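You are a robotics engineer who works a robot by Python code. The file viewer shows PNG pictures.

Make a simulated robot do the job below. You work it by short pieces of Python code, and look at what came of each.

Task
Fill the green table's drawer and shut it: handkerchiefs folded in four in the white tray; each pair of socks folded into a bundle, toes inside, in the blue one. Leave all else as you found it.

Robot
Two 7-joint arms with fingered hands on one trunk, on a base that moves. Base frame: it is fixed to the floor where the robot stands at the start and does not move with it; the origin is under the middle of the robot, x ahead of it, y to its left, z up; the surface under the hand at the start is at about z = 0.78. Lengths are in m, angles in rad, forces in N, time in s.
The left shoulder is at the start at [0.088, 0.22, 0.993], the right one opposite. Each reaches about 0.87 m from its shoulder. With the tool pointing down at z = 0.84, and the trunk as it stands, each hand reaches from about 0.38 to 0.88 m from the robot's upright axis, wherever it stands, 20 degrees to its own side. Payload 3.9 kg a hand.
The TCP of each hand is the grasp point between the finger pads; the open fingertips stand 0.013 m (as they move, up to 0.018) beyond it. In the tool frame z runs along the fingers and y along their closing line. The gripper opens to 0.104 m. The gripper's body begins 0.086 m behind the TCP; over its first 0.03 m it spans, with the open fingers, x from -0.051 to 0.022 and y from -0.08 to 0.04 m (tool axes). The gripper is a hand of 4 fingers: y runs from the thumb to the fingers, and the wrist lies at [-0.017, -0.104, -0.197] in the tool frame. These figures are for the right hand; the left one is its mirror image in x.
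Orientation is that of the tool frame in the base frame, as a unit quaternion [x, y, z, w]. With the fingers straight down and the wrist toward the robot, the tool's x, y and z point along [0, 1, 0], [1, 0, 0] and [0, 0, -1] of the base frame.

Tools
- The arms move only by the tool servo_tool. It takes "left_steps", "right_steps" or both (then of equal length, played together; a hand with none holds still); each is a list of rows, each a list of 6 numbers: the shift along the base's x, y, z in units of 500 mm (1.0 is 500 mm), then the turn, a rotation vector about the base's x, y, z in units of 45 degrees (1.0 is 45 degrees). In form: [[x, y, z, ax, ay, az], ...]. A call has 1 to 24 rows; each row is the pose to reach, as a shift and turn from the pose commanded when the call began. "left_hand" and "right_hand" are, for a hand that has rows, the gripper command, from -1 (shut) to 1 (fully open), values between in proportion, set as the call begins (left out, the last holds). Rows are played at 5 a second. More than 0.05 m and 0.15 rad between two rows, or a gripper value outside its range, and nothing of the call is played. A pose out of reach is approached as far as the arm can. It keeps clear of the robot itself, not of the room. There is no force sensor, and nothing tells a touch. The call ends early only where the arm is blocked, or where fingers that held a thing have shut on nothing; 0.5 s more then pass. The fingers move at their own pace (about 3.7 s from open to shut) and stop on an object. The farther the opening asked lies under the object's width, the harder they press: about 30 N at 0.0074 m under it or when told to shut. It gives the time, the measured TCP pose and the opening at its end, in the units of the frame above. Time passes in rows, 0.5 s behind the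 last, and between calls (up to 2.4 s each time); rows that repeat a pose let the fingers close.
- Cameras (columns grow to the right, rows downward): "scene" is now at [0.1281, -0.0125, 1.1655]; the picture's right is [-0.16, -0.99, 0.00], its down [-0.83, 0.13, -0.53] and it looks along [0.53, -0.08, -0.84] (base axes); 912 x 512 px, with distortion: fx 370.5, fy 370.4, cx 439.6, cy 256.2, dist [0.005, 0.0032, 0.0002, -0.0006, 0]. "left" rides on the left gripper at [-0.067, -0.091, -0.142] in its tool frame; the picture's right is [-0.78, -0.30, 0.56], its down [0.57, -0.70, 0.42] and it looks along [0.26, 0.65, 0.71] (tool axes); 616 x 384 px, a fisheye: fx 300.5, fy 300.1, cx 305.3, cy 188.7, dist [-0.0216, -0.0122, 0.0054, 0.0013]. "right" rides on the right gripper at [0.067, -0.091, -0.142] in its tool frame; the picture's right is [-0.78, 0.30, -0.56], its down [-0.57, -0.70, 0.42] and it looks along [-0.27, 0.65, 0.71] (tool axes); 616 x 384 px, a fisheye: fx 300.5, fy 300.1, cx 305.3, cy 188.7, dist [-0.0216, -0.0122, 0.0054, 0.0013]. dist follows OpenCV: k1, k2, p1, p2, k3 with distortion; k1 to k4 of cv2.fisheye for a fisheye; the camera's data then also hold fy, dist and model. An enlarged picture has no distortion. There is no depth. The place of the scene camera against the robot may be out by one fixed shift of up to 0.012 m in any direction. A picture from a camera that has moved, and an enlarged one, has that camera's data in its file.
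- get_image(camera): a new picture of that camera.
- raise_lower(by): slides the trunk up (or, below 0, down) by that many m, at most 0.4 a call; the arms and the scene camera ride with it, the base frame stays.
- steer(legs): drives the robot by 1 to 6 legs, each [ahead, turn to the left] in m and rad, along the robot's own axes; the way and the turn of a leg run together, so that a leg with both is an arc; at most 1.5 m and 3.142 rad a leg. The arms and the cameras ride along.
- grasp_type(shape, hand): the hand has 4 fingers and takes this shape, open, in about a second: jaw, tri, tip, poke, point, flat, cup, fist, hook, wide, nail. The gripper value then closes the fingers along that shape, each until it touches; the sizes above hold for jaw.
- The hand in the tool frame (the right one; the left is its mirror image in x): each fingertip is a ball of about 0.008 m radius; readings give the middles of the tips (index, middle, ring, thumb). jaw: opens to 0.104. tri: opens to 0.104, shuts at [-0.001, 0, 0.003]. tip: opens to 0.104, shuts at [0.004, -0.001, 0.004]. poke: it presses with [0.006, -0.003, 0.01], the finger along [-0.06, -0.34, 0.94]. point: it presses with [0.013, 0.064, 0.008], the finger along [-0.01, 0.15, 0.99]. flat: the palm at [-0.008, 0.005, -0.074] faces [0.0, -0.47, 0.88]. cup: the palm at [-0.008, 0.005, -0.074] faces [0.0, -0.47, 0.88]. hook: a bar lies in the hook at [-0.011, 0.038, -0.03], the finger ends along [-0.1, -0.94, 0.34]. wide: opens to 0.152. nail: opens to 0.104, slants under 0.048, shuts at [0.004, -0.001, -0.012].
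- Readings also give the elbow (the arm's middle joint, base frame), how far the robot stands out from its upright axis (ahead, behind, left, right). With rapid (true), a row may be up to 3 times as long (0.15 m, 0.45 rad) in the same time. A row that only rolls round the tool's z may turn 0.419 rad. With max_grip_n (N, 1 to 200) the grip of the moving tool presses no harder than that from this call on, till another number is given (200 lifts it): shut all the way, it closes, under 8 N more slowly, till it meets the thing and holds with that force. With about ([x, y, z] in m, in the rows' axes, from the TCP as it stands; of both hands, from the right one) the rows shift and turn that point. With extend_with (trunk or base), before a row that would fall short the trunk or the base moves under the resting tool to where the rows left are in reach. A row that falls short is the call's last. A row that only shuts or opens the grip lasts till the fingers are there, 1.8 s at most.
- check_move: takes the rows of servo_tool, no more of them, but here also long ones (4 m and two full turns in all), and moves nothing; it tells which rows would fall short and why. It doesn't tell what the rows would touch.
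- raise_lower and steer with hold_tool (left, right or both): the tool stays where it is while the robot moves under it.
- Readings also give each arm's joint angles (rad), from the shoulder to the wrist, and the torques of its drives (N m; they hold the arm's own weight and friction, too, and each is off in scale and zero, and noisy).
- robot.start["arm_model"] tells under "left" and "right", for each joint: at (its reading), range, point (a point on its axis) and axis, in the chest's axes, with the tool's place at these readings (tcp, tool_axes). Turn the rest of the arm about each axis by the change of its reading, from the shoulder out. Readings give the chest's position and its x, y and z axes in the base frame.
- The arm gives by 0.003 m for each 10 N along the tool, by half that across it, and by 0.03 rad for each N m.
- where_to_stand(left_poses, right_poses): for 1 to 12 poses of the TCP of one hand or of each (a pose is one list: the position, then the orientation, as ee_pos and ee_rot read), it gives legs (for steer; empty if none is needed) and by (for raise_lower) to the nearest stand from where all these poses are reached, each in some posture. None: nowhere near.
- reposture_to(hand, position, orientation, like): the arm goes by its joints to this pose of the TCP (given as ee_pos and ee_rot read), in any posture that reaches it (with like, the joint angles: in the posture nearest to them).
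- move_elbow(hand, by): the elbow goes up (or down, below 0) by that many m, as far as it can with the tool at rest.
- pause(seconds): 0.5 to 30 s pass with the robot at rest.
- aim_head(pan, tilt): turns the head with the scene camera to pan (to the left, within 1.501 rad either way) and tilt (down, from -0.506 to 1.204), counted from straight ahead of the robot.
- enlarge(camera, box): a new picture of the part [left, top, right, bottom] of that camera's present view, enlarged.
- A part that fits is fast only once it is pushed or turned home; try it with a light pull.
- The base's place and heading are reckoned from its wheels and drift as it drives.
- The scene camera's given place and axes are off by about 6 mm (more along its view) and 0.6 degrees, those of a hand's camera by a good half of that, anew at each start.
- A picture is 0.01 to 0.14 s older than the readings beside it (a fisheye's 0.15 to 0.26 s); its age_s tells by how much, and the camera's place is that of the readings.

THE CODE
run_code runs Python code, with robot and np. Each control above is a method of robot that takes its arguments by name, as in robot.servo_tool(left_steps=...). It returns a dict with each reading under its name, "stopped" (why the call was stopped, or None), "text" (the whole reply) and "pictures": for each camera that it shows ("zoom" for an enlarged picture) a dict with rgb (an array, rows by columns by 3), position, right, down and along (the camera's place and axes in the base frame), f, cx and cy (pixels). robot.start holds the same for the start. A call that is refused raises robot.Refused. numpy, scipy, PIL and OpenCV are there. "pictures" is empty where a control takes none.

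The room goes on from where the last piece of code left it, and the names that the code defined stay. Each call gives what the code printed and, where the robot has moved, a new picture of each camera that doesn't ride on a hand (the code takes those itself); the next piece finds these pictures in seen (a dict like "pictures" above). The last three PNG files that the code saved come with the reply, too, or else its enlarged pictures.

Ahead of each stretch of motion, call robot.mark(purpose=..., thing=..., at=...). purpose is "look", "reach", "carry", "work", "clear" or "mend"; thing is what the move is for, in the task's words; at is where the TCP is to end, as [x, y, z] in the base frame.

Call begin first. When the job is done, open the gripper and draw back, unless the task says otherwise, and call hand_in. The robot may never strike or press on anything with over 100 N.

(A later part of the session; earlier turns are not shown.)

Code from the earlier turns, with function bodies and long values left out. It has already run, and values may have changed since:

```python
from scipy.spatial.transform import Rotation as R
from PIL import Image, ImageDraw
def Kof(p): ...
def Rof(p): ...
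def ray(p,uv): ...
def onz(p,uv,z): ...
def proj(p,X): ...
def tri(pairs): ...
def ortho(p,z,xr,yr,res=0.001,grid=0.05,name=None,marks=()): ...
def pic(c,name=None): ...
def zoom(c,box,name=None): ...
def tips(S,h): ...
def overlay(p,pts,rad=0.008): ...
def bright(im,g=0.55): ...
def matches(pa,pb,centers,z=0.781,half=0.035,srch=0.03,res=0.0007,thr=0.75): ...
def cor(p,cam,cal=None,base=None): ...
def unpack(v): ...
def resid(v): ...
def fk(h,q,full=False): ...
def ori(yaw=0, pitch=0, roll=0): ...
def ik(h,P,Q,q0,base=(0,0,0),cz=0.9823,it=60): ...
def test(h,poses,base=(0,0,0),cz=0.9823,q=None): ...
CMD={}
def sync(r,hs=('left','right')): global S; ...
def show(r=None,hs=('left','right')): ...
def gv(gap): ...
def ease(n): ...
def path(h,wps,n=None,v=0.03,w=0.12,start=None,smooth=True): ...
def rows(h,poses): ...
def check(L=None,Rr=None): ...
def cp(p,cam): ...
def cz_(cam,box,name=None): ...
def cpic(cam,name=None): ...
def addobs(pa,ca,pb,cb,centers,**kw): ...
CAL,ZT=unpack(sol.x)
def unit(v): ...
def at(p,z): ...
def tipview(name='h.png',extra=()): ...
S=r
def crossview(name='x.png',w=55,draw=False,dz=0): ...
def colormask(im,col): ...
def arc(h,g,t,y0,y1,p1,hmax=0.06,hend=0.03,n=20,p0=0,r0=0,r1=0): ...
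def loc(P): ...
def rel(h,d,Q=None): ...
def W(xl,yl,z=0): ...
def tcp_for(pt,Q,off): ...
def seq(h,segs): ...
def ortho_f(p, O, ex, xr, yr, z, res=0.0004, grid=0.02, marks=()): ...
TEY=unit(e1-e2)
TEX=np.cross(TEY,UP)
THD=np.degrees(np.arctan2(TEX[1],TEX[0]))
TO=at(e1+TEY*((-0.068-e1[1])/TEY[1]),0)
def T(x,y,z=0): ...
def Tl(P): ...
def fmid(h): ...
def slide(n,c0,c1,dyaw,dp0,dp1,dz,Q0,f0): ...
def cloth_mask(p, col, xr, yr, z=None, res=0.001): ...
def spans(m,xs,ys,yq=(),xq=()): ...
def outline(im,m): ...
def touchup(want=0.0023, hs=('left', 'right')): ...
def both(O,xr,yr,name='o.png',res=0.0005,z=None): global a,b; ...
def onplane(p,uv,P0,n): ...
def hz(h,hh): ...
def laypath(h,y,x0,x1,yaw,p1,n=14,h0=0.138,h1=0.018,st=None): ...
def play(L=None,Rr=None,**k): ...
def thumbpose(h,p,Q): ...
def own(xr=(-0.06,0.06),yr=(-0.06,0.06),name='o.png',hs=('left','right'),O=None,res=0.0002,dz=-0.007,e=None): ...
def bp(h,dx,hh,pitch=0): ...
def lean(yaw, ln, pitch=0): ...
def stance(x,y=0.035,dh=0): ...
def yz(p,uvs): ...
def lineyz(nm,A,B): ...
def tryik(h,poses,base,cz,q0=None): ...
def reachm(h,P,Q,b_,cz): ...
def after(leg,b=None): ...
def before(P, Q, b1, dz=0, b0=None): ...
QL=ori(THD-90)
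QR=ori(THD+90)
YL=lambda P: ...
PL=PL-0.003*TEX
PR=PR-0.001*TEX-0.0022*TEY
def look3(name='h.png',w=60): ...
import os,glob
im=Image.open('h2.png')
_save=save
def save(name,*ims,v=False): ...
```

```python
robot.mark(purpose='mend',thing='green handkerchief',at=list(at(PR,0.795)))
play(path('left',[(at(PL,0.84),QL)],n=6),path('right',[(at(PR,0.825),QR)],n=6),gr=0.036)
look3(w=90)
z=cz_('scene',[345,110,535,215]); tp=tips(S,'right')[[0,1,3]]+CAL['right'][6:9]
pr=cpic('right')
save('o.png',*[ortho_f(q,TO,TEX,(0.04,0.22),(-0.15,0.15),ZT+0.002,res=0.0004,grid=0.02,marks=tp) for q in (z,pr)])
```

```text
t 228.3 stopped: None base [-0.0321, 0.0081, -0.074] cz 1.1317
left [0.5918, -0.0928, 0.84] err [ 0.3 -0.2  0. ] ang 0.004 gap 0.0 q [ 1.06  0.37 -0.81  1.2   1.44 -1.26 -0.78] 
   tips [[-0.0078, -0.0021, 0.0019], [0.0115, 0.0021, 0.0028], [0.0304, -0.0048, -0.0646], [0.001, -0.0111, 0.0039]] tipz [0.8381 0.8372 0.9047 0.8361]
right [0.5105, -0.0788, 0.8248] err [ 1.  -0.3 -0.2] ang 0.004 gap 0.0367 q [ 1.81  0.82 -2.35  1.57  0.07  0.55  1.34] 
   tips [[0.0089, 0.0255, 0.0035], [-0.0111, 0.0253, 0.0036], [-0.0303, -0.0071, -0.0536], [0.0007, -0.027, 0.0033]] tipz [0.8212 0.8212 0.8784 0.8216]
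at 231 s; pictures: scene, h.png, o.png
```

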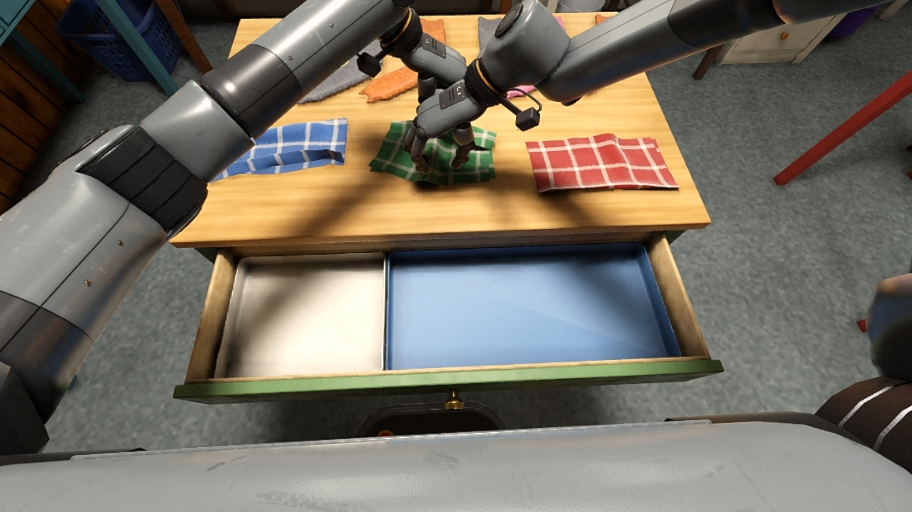

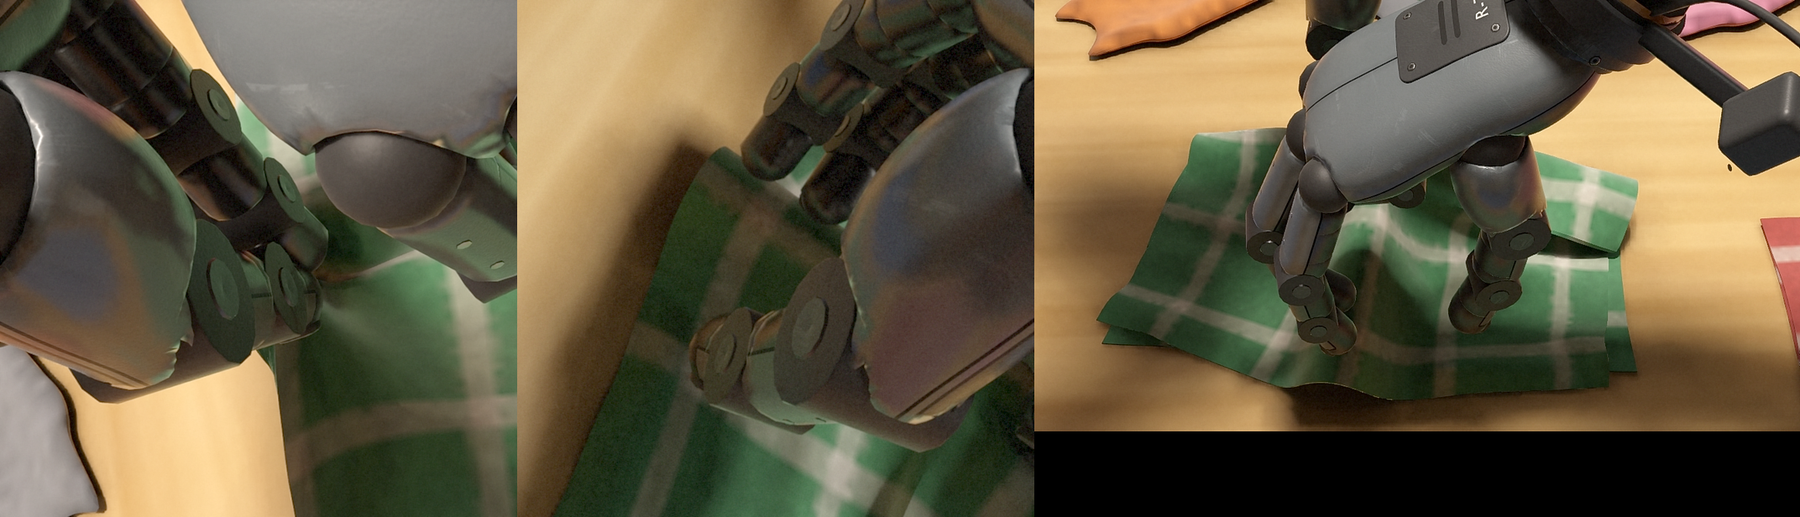

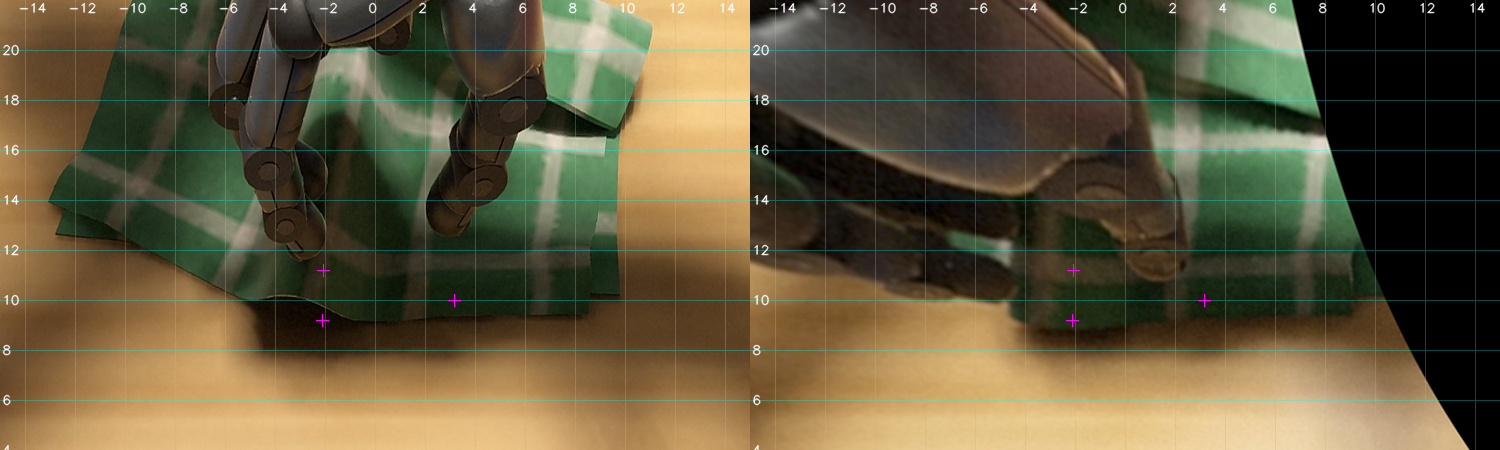

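```python
PR2=PR+0.025*TEY+0.012*TEX
QR3=lean(THD+80,9,2.5)
Rr=path('right',[(at(PR2,0.818),QR3),(at(PR2,0.7915),QR3)],n=6)
check(None,Rr)
play(None,Rr)
look3(w=90)
```

```text
every row is in reach
right fingertips at the last pose, as now bent (base frame): [[0.522, -0.027, 0.788], [0.541, -0.033, 0.791], [0.542, -0.071, 0.849], [0.518, -0.081, 0.787]]
t 235.1 stopped: None base [-0.0321, 0.0081, -0.074] cz 1.1318
right [0.5243, -0.0546, 0.7943] err [ 0.8 -0.1  2.8] ang 0.005 gap 0.0367 q [ 1.63  0.87 -2.18  1.68  0.07  0.16  1.26] 
   tips [[0.0089, 0.0255, 0.0035], [-0.0111, 0.0253, 0.0036], [-0.0303, -0.0071, -0.0536], [0.0, -0.0257, 0.0028]] tipz [0.7913 0.7943 0.8514 0.7897]
at 236 s; pictures: scene, h.png
```

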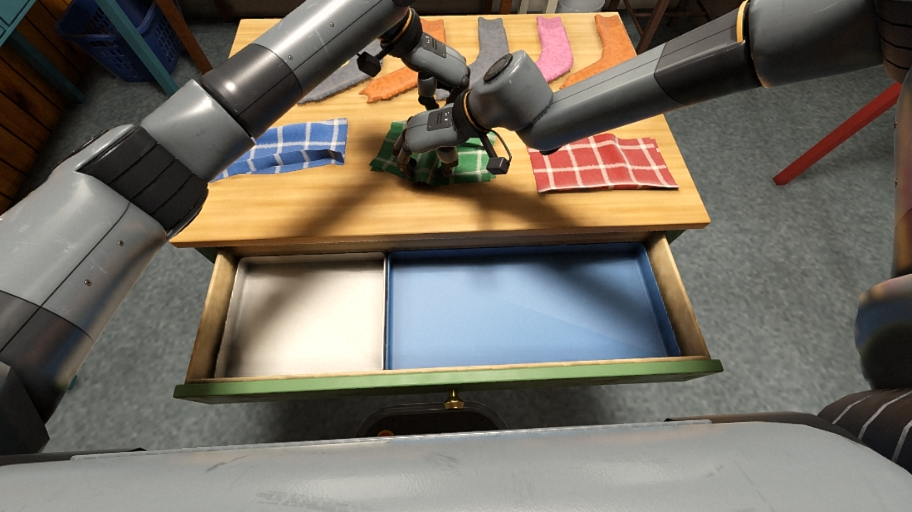

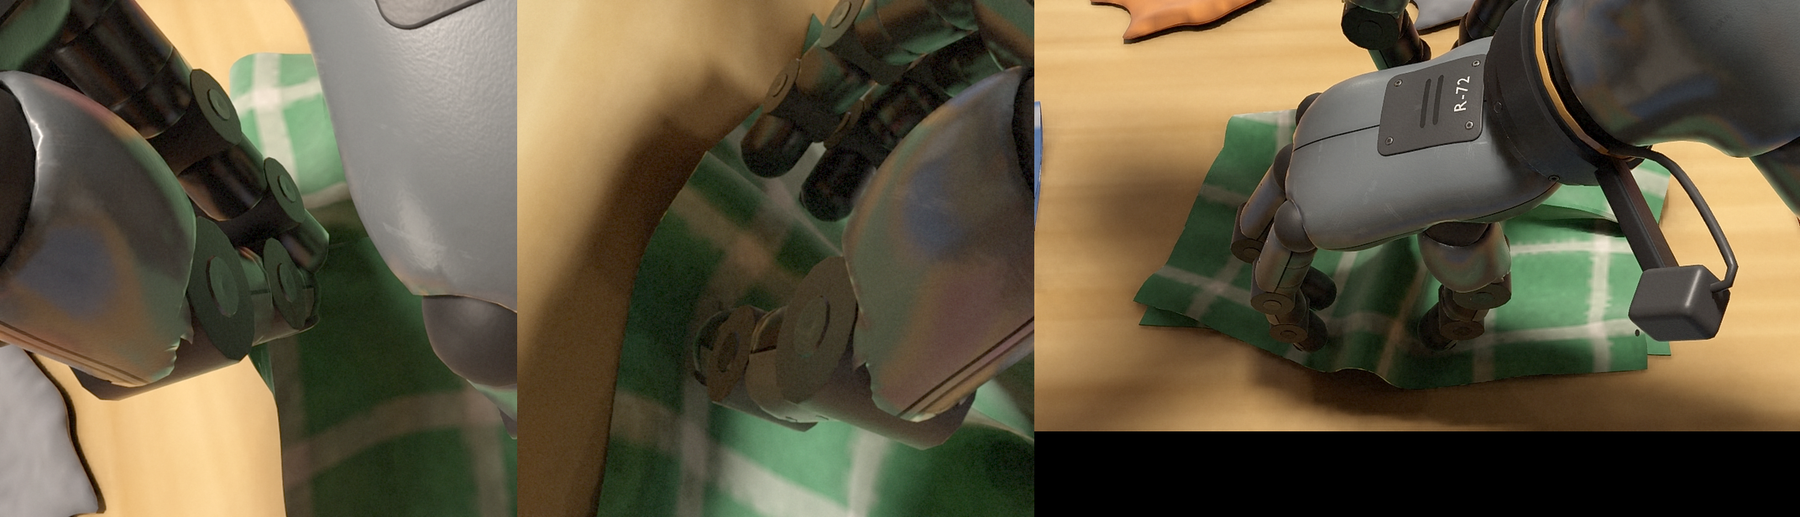

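```python
play(None,[CMD['right']]*2,gr=0,max_grip_n=15)
play(None,path('right',[(at(PR2-0.012*TEY-0.004*TEX,0.83),lean(THD+86,6,0))],n=5))
look3(w=90)
```

```text
t 241.4 stopped: None base [-0.0321, 0.0081, -0.074] cz 1.1317
right [0.5243, -0.0541, 0.7946] err [0.8 0.4 3.1] ang 0.006 gap 0.0 q [ 1.62  0.87 -2.17  1.68  0.07  0.16  1.26] 
   tips [[0.0076, 0.0049, 0.0049], [-0.0113, 0.0046, 0.0056], [-0.0298, -0.0072, -0.0612], [-0.0006, -0.0111, 0.0046]] tipz [0.7889 0.7912 0.859  0.7893]
t 243.0 stopped: None base [-0.0321, 0.0081, -0.074] cz 1.1318
right [0.5196, -0.0663, 0.8303] err [ 1.1 -0.1  0.3] ang 0.004 gap 0.0 q [ 1.82  0.85 -2.31  1.66  0.07  0.36  1.34] 
   tips [[0.0057, 0.0038, 0.0049], [-0.011, 0.0036, 0.0054], [-0.0295, -0.0042, -0.064], [-0.0006, -0.0111, 0.0046]] tipz [0.8248 0.8261 0.897  0.8257]
at 244 s; pictures: scene, h.png
```

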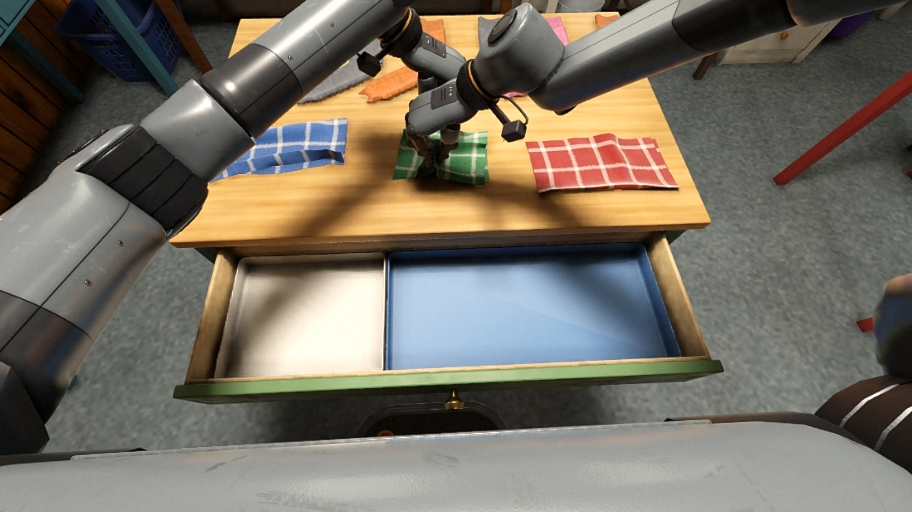

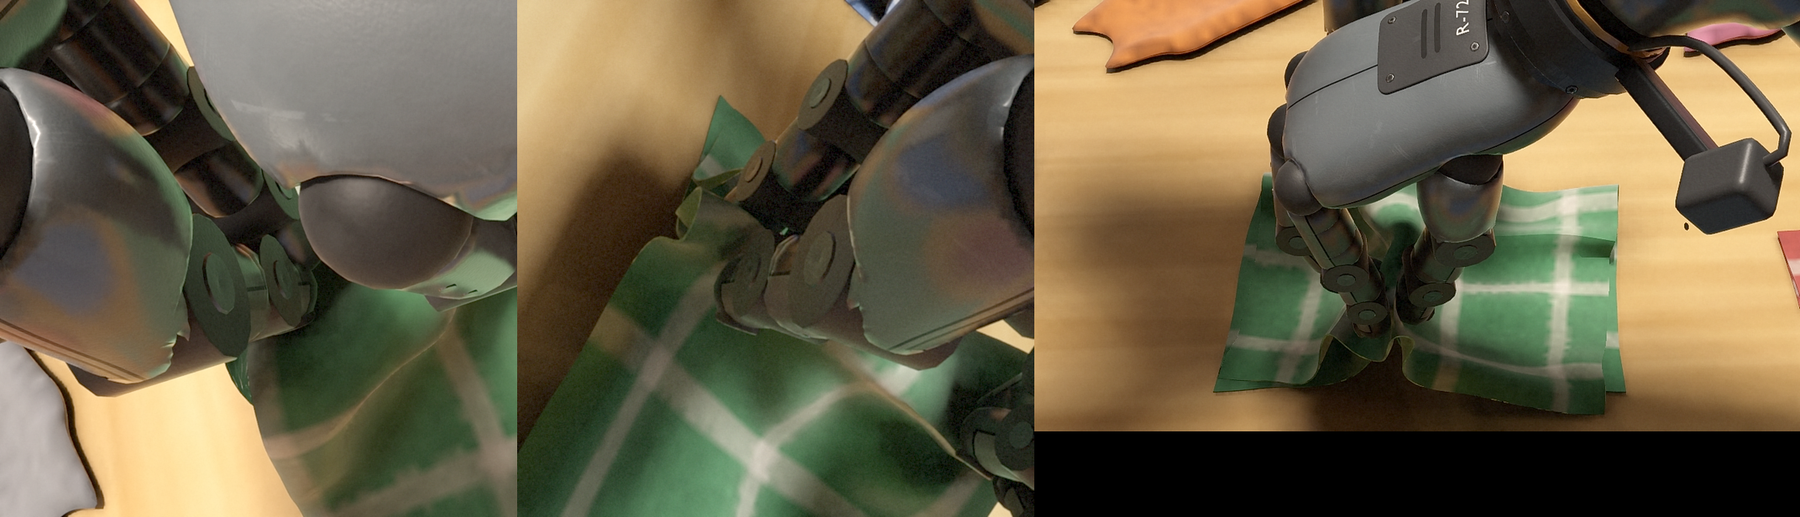

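```python
ZF=0.672
def pair(x,y,h,tilt=0,ln=4,sep=0.083,z0=ZT,dyaw=0):
    # poses of left (far) and right (near) hand; h = height of the fingertip centres over z0; tilt>0: fingers point to the left
    Rt=R.from_rotvec(np.radians(tilt)*TEX)
    return ((T(x,y,z0+h+0.0005)-at(CAL['left'][6:9],0)-0.002*TEX,Rt*lean(THD-90,ln)),(T(x-sep,y,z0+h+0.0055)-at(CAL['right'][6:9],0)-0.002*TEX-0.002*TEY,Rt*lean(THD+90,ln)))
def pairpath(wps,n):
    return path('left',[w[0] for w in wps],n=n),path('right',[w[1] for w in wps],n=n)
robot.mark(purpose='carry',thing='green handkerchief',at=list(T(-0.07,0.18,0.69)))
L,Rr=pairpath([pair(0.18,0.003,0.10),pair(0.15,0.01,0.15),pair(0.02,0.11,0.155),pair(-0.068,0.24,0.12),pair(-0.068,0.325,0.165,z0=ZF)],24)
check(L,Rr)
for (P,Q) in L[::2]: print(Tl(P).round(3),P[2].round(3))
```

```text
every row is in reach
left fingertips at the last pose, as now bent (base frame): [[0.36, 0.261, 0.835], [0.377, 0.255, 0.835], [0.392, 0.26, 0.903], [0.368, 0.267, 0.835]]
right fingertips at the last pose, as now bent (base frame): [[0.277, 0.272, 0.837], [0.295, 0.271, 0.838], [0.309, 0.261, 0.908], [0.284, 0.256, 0.839]]
[ 0.182 -0.007] 0.852
[0.177 0.001] 0.883
[0.157 0.005] 0.923
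[0.126 0.017] 0.93
[0.082 0.048] 0.932
[0.037 0.088] 0.933
[-0.001  0.128] 0.932
[-0.039  0.171] 0.922
[-0.064  0.214] 0.907
[-0.071  0.253] 0.89
[-0.072  0.286] 0.868
[-0.071  0.312] 0.846
at 244 s; pictures: scene
```

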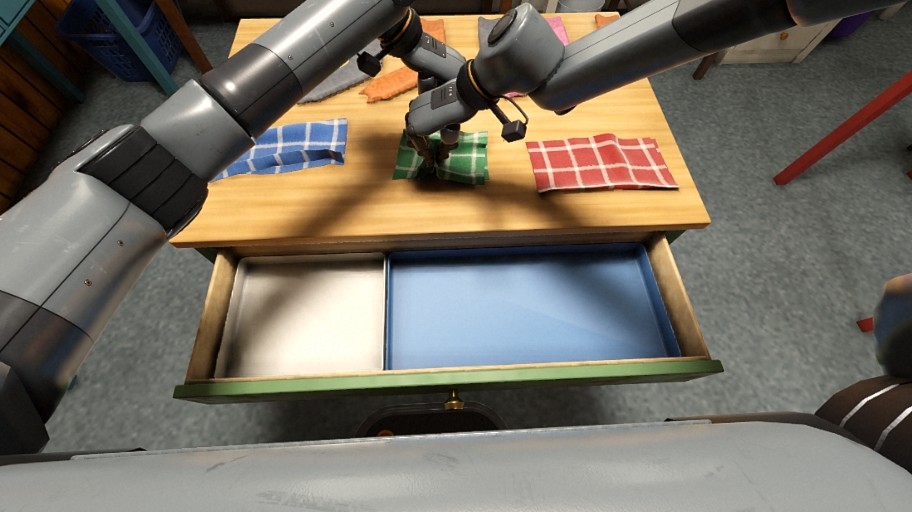

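```python
play(L,Rr)
def lookhang(name='h.png'):
    a=cpic('left'); b=cpic('right')
    p0=cpic('scene'); u,v=proj(p0,(np.array(S['left_ee_pos'])+S['right_ee_pos'])/2-[0,0,0.06])[0]
    z=cz_('scene',[u-110,max(0,v-80),u+110,max(0,v-80)+160])
    save(name,np.vstack([bright(a['rgb'],0.7),bright(b['rgb'],0.7)]),bright(z['rgb'],0.7))
lookhang()
```

```text
t 254.0 stopped: None base [-0.0321, 0.0081, -0.074] cz 1.1317
left [0.3654, 0.2579, 0.8375] err [-0.  -0.4  0. ] ang 0.001 gap 0.0 q [-0.3   1.25  0.16  2.3   1.79 -1.28 -1.1 ] 
   tips [[-0.0058, -0.0036, 0.0021], [0.0101, 0.0025, 0.0043], [0.0304, -0.0048, -0.0646], [0.0018, -0.0099, 0.0028]] tipz [0.835  0.8339 0.9041 0.8348]
right [0.2833, 0.2677, 0.8421] err [ 0.2  0.  -0.4] ang 0.002 gap 0.0 q [ 0.88 -0.05 -1.04  1.56 -2.35  1.23  3.01] 
   tips [[0.0068, 0.0041, 0.0045], [-0.011, 0.0036, 0.0054], [-0.0295, -0.0042, -0.064], [-0.0006, -0.0111, 0.0046]] tipz [0.8372 0.8375 0.908  0.8375]
at 255 s; pictures: scene, h.png
```

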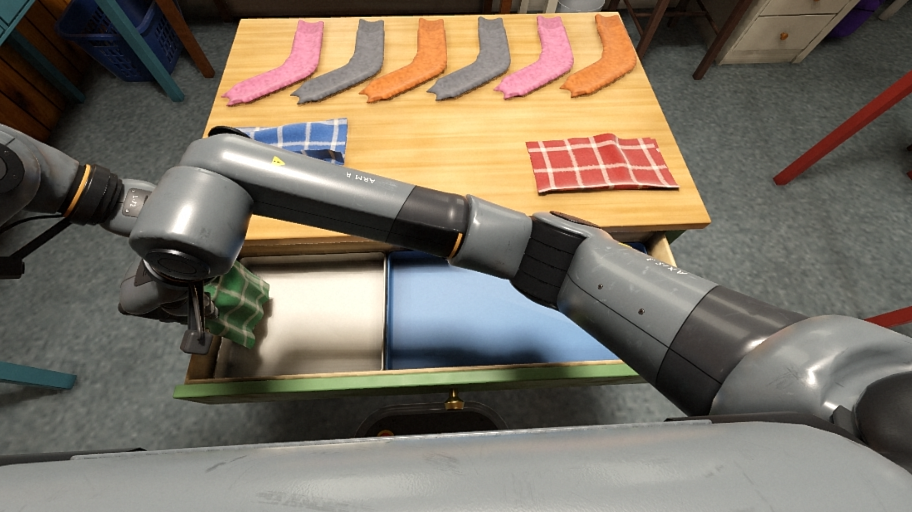

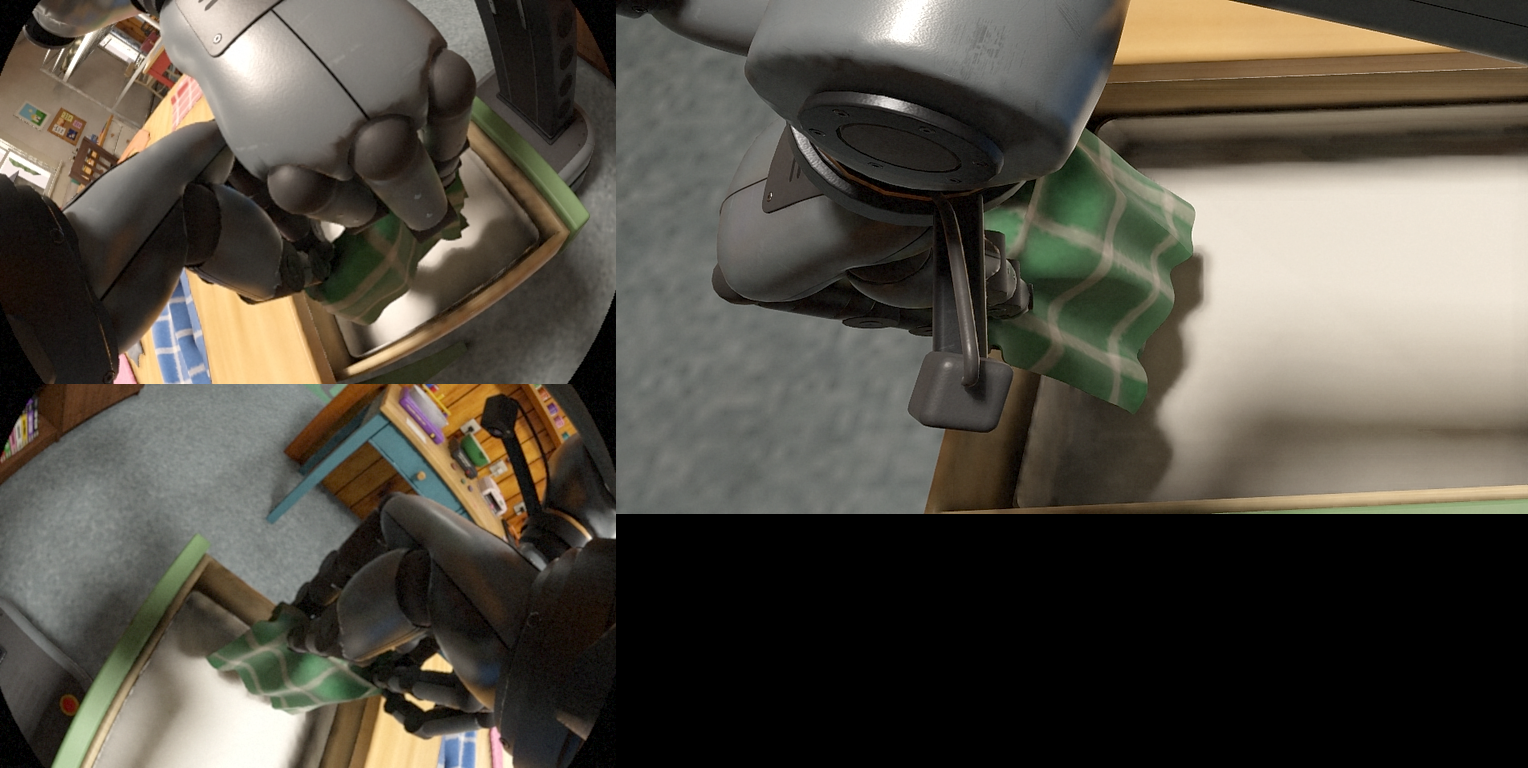

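```python
zl=cz_('left',[290,150,490,350]); zr=cz_('right',[190,180,390,380]); zs=cz_('scene',[180,245,300,365])
save('h.png',bright(zl['rgb'],0.6),bright(zr['rgb'],0.6),bright(zs['rgb'][:,150:760],0.7))
```

```text
at 257 s; pictures: h.png
```

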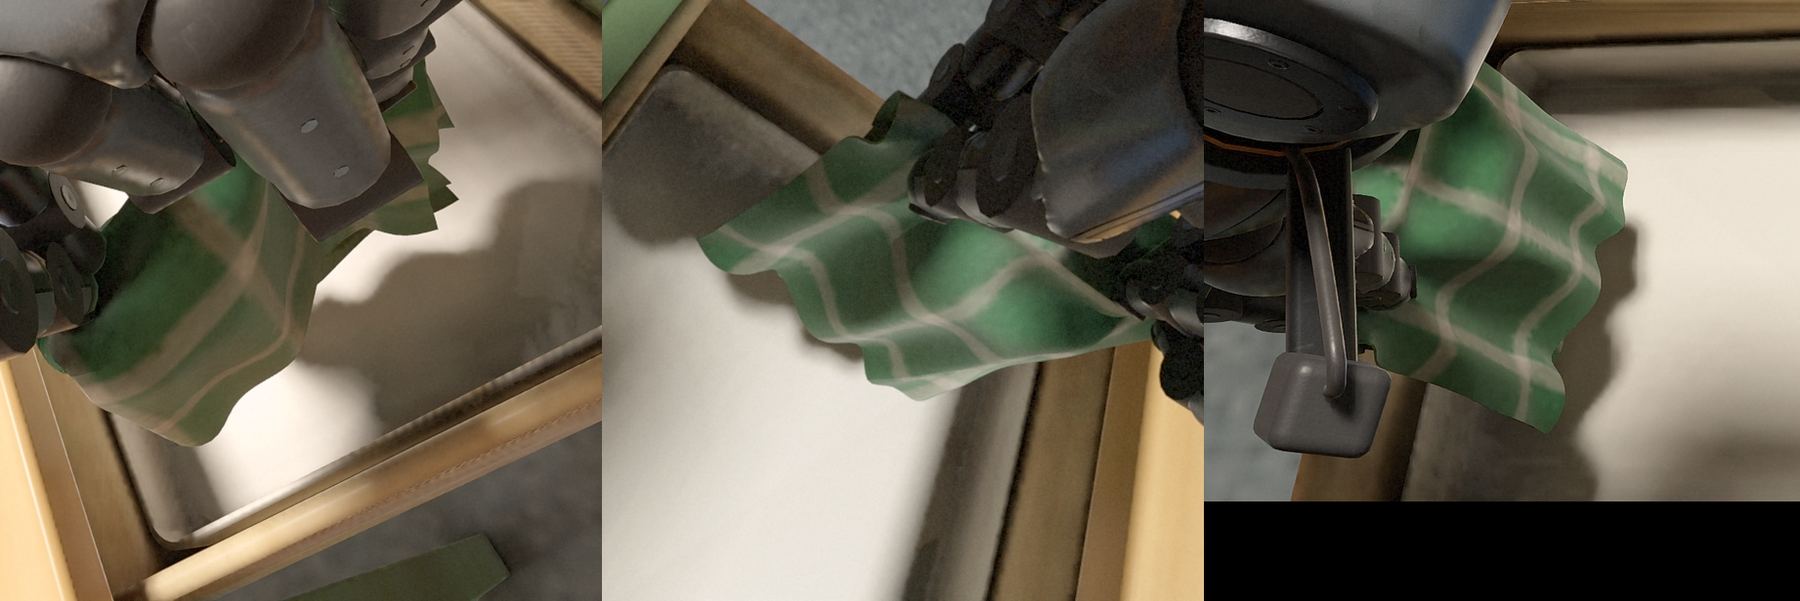

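```python
for u1,u2 in (((97,243.6),(504,442)),((325,410),(582,169))):
    X=tri([(zr,u1),(zs,u2)]); 
    X=X[0] if isinstance(X,tuple) else X
    print(Tl(X).round(4),round(X[2],4))
L,Rr=pairpath([pair(-0.068,0.325,0.135,z0=ZF),pair(-0.068,0.255,0.082,tilt=7,z0=ZF),pair(-0.068,0.175,0.02,tilt=17,z0=ZF)],16)
check(L,Rr)
```

```text
[-0.1704  0.3076] 0.7252
[-0.0598  0.3005] 0.7163
every row is in reach
left fingertips at the last pose, as now bent (base frame): [[0.349, 0.112, 0.691], [0.365, 0.106, 0.689], [0.378, 0.091, 0.757], [0.357, 0.118, 0.693]]
right fingertips at the last pose, as now bent (base frame): [[0.266, 0.124, 0.694], [0.284, 0.122, 0.695], [0.295, 0.092, 0.759], [0.272, 0.109, 0.69]]
at 258 s; pictures: scene
```

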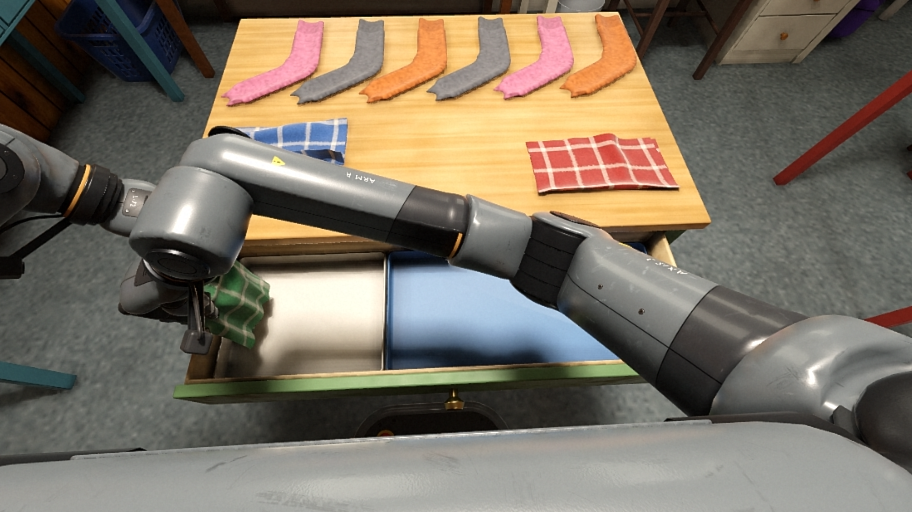

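```python
L,Rr=pairpath([pair(-0.068,0.322,0.128,z0=ZF),pair(-0.068,0.268,0.102,tilt=5,z0=ZF),pair(-0.068,0.208,0.062,tilt=11,z0=ZF),pair(-0.068,0.165,0.021,tilt=17,z0=ZF)],16)
play(L,Rr)
lookhang()
```

```text
t 261.3 stopped: None base [-0.0321, 0.0081, -0.074] cz 1.132
left [0.3533, 0.0986, 0.6935] err [ 0.5 -0.2  0. ] ang 0.005 gap 0.0 q [ 0.18  0.85 -0.83  2.21  0.8  -1.27 -0.57] 
   tips [[-0.0064, -0.0023, 0.0019], [0.0101, 0.0025, 0.0043], [0.0304, -0.0048, -0.0646], [0.0018, -0.0099, 0.0028]] tipz [0.6919 0.6894 0.7587 0.6938]
right [0.2716, 0.1078, 0.6978] err [ 1.1 -0.3 -0.7] ang 0.005 gap 0.0 q [ 0.38  0.59 -1.13  1.81 -2.04  0.57  2.4 ] 
   tips [[0.0068, 0.0041, 0.0045], [-0.011, 0.0036, 0.0054], [-0.0295, -0.0042, -0.064], [-0.0006, -0.0111, 0.0046]] tipz [0.6942 0.6944 0.7597 0.6903]
at 261 s; pictures: scene, h.png
```

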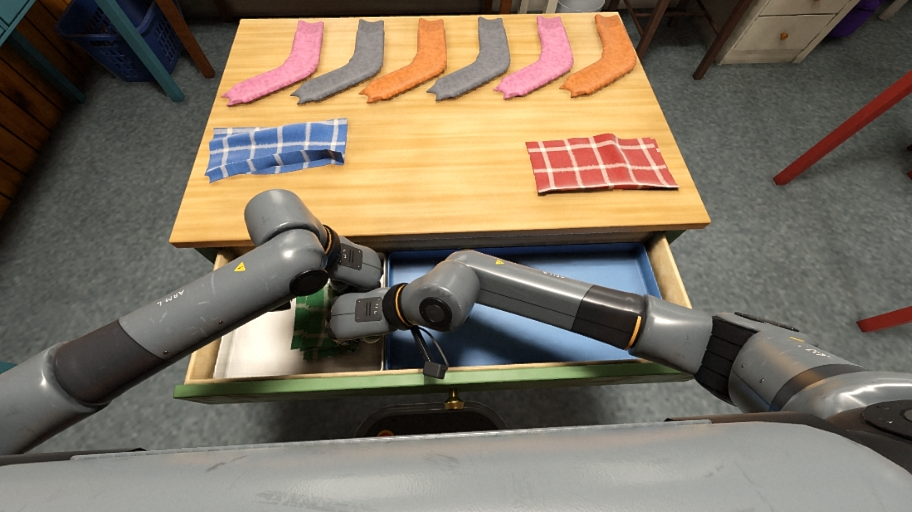

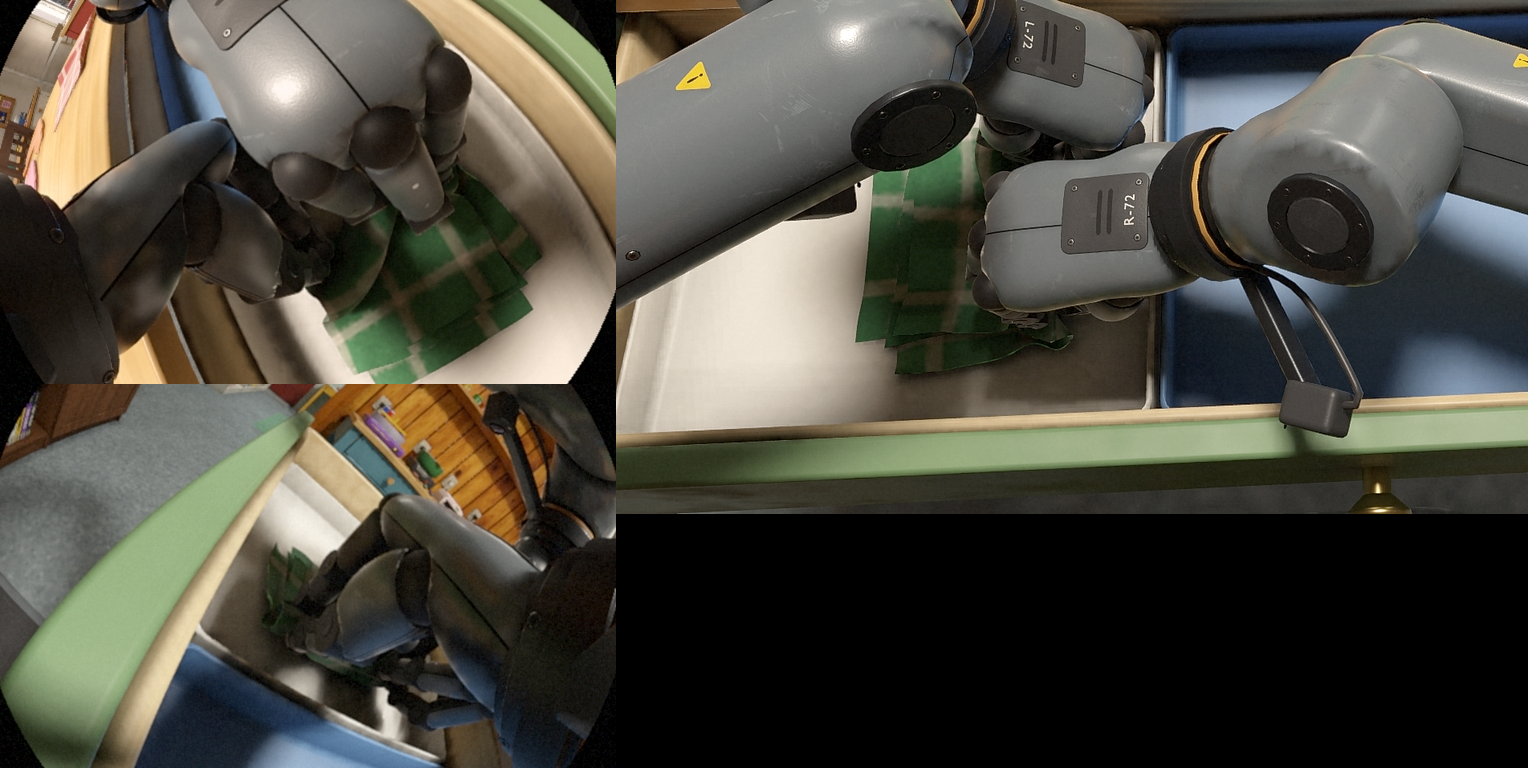

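```python
zl=cz_('left',[440,220,580,360]); zs=cz_('scene',[260,280,380,370])
save('h.png',bright(zl['rgb'],0.6),bright(zs['rgb'],0.6))
```

```text
at 261 s; pictures: h.png
```

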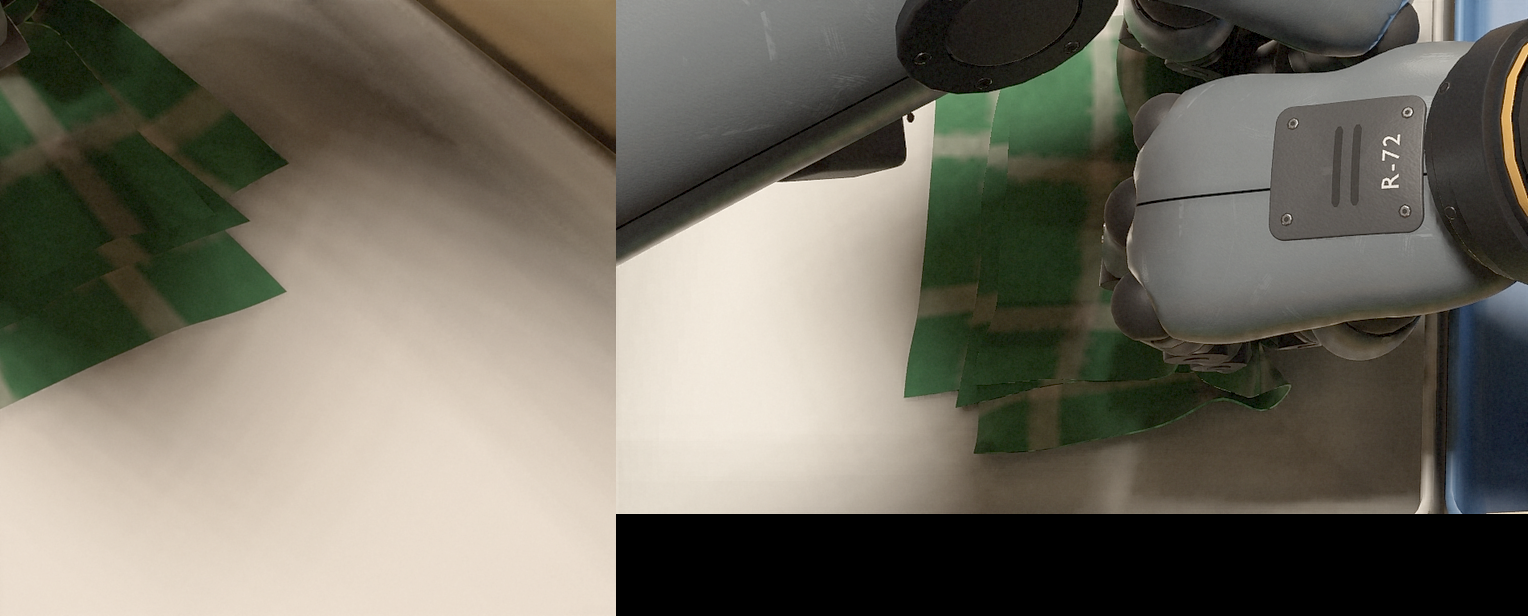

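```python
for u1,u2 in (((287,292),(904-616,397)),((249,220),(957-616,407)),((288,163),(974-616,453))):
    X=tri([(zl,u1),(zs,u2)]); X=X[0] if isinstance(X,tuple) else X
    print(Tl(X).round(4),round(X[2],4))
```

```text
[-0.1621  0.2675] 0.673
[-0.1663  0.2512] 0.6743
[-0.1807  0.2432] 0.678
at 261 s; pictures: none, as the robot has not moved
```

```python
ZF=0.671
robot.mark(purpose='clear',thing='green handkerchief',at=list(T(-0.068,0.14,0.80)))
L,Rr=pairpath([pair(-0.068,0.161,0.021,tilt=18,z0=ZF),pair(-0.068,0.151,0.022,tilt=18,z0=ZF)],6)
play(L,Rr,gl=0.02,gr=0.02,quiet=True)
L,Rr=pairpath([pair(-0.068,0.143,0.04,tilt=15,z0=ZF),pair(-0.068,0.125,0.09,tilt=8,z0=ZF),pair(-0.066,0.08,0.14,tilt=0,z0=ZF)],9)
play(L,Rr,gl=0.026,gr=0.026)
lookhang()
zl=cpic('left')
save('o.png',*[ortho_f(q,TO,TEX,(-0.22,0.0),(-0.36,-0.08),ZF+0.004,res=0.0004,grid=0.02) for q in (zl,cz_('scene',[220,250,400,385]))])
```

```text
t 265.3 stopped: None base [-0.0321, 0.0081, -0.074] cz 1.1307
left [0.3488, 0.0139, 0.8117] err [ 0.7 -0.   0.2] ang 0.006 gap 0.0268 q [ 0.25  0.78 -0.67  2.4   1.03 -1.3  -0.46] 
   tips [[-0.0089, 0.0211, 0.0038], [0.0104, 0.0214, 0.0043], [0.0297, -0.0065, -0.0544], [0.0, -0.0212, 0.0023]] tipz [0.8072 0.8081 0.8681 0.8095]
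right [0.2661, 0.023, 0.8168] err [ 0.3 -0.3  0.3] ang 0.003 gap 0.0263 q [ 0.54  0.78 -0.92  2.23 -2.09  1.13  2.81] 
   tips [[0.0087, 0.0211, 0.0037], [-0.0108, 0.0208, 0.0045], [-0.0298, -0.0074, -0.0535], [-0.0002, -0.0228, 0.0034]] tipz [0.8126 0.8131 0.8722 0.8134]
at 265 s; pictures: scene, h.png, o.png
```

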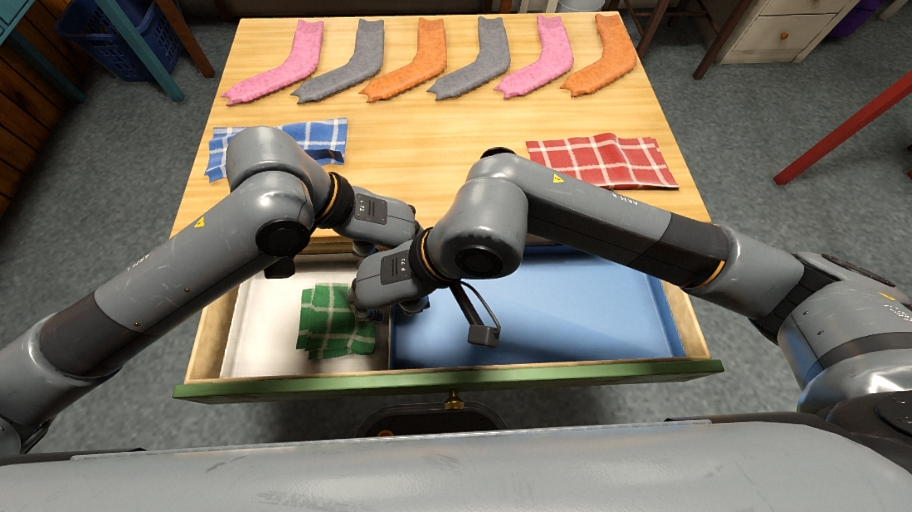

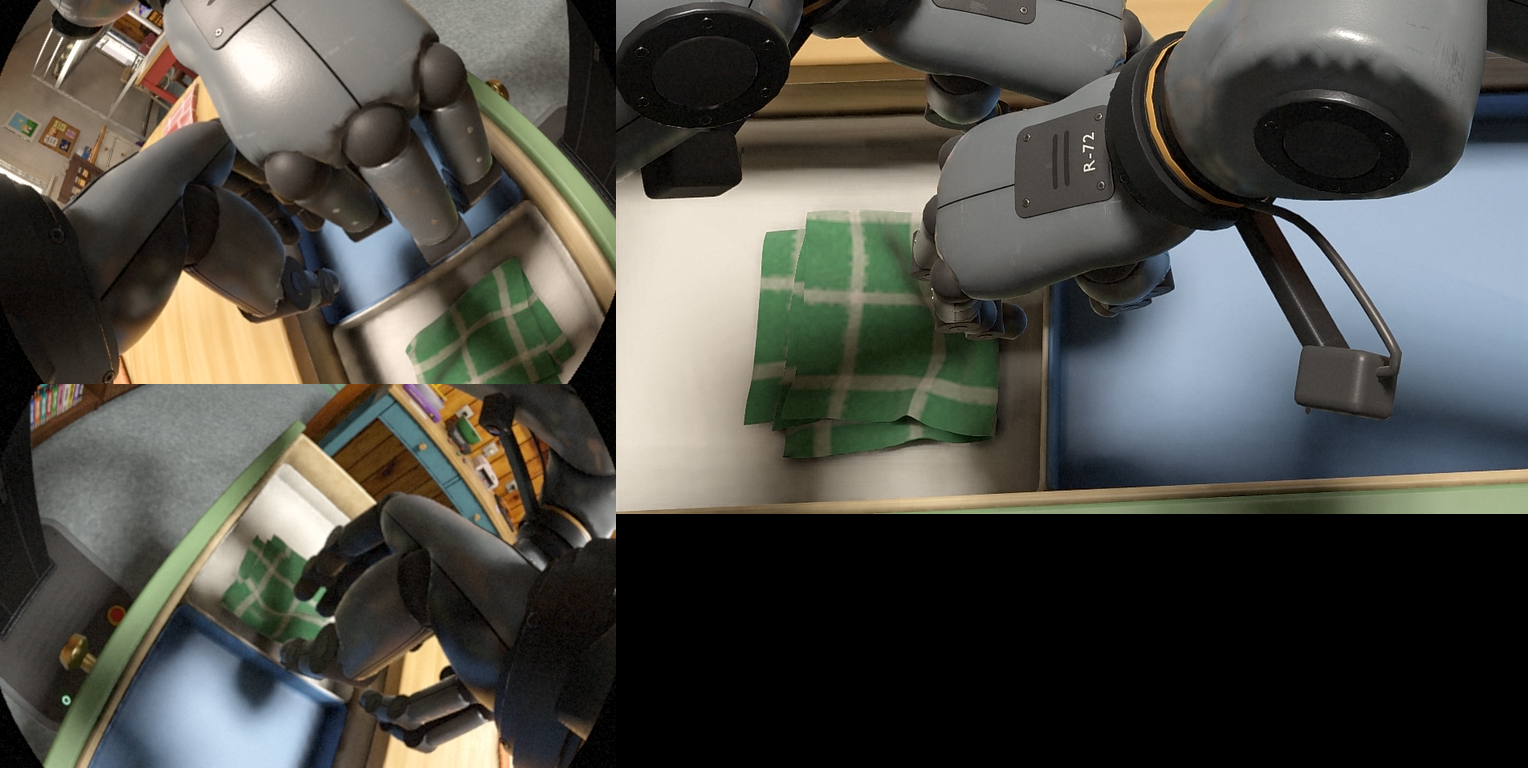

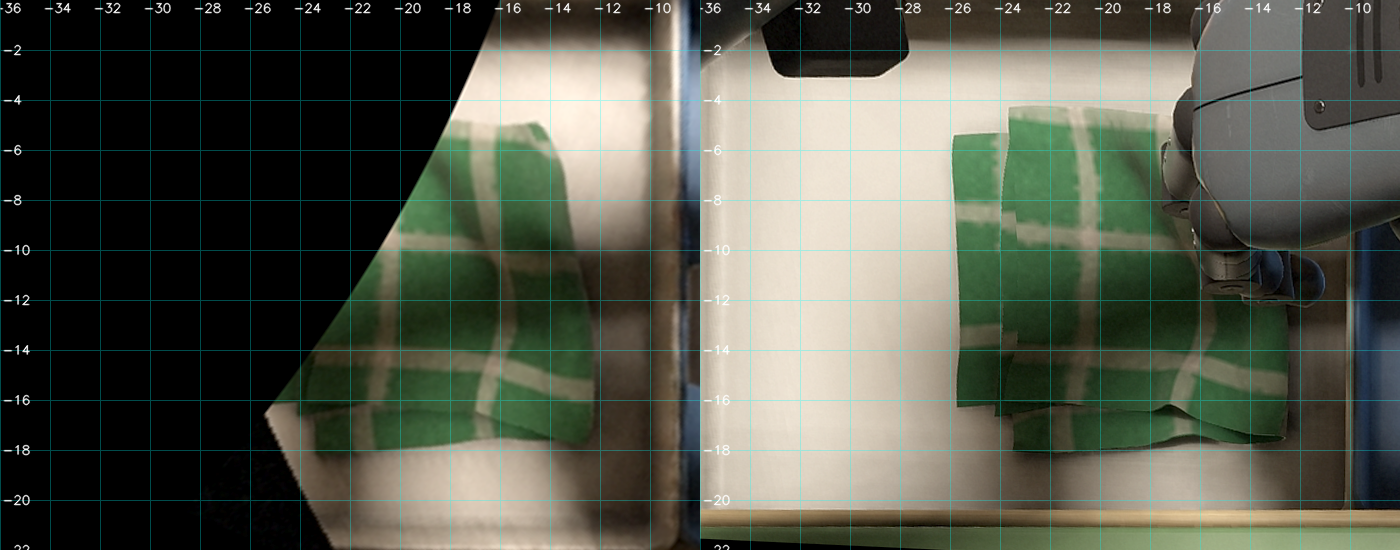

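```python
b1=after([0.085,np.radians(-15)])
for cz in (1.131,):
    for h,P,Q in (('left',T(0.17,-0.289,0.787),ori(THD-90)),('right',T(0.087,-0.289,0.792),ori(THD+90))):
        print(h,round(reachm(h,P,Q,b1,cz),3),tryik(h,[(P,Q)],b1,cz))
print(Tl(np.array(b1)))
b2=after([0.105,np.radians(-15)])
print([round(reachm(h,P,Q,b2,1.131),3) for h,P,Q in (('left',T(0.17,-0.289,0.787),ori(THD-90)),('right',T(0.087,-0.289,0.792),ori(THD+90)))])
b2=after([0.10,np.radians(-19)])
print([round(reachm(h,P,Q,b2,1.131),3) for h,P,Q in (('left',T(0.17,-0.289,0.787),ori(THD-90)),('right',T(0.087,-0.289,0.792),ori(THD+90)))])
```

```text
left 0.597 [(np.float64(0.0), np.float64(0.6), [1.18, 0.2, -1.18, 1.14, 1.32, -0.86, -0.27], [0.36, 0.2, -0.1])]
right 0.5 [(np.float64(0.0), np.float64(0.79), [0.82, 1.13, -0.94, 1.71, 1.94, -1.22, -1.27], [0.25, -0.45, -0.06])]
[-0.3623  0.0304]
[np.float64(0.582), np.float64(0.482)]
[np.float64(0.568), np.float64(0.499)]
at 265 s; pictures: none, as the robot has not moved
```

```python
robot.mark(purpose='reach',thing='red handkerchief',at=list(T(0.087,-0.289,0.80)))
r=robot.steer(legs=[[0.085,float(np.radians(-15))]]); sync(r); show()
print(Tl(np.array(S['robot x, y, heading'])),np.degrees(S['robot x, y, heading'][2])-THD)
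p=cpic('scene')
save('o.png',ortho_f(p,TO,TEX,(-0.05,0.65),(-0.5,0.5),ZT,res=0.001,grid=0.05))
```

```text
t 266.9 stopped: None base [0.0508, -0.0167, -0.338] cz 1.1308
left [0.4209, -0.1022, 0.8115] err [0. 0. 0.] ang 0.000 gap 0.0268 q [ 0.25  0.78 -0.67  2.4   1.03 -1.3  -0.46] 
   tips [[-0.0089, 0.0211, 0.0038], [0.0104, 0.0214, 0.0043], [0.0297, -0.0065, -0.0544], [0.0, -0.0212, 0.0023]] tipz [0.8071 0.8079 0.8678 0.8092]
right [0.3443, -0.0707, 0.8162] err [0. 0. 0.] ang 0.000 gap 0.0263 q [ 0.54  0.78 -0.92  2.22 -2.09  1.13  2.81] 
   tips [[0.0087, 0.0211, 0.0037], [-0.0108, 0.0208, 0.0045], [-0.0298, -0.0074, -0.0535], [-0.0002, -0.0228, 0.0034]] tipz [0.812  0.8126 0.8716 0.8127]
[-0.3617  0.0228] -14.842705490739531
at 267 s; pictures: scene, o.png
```

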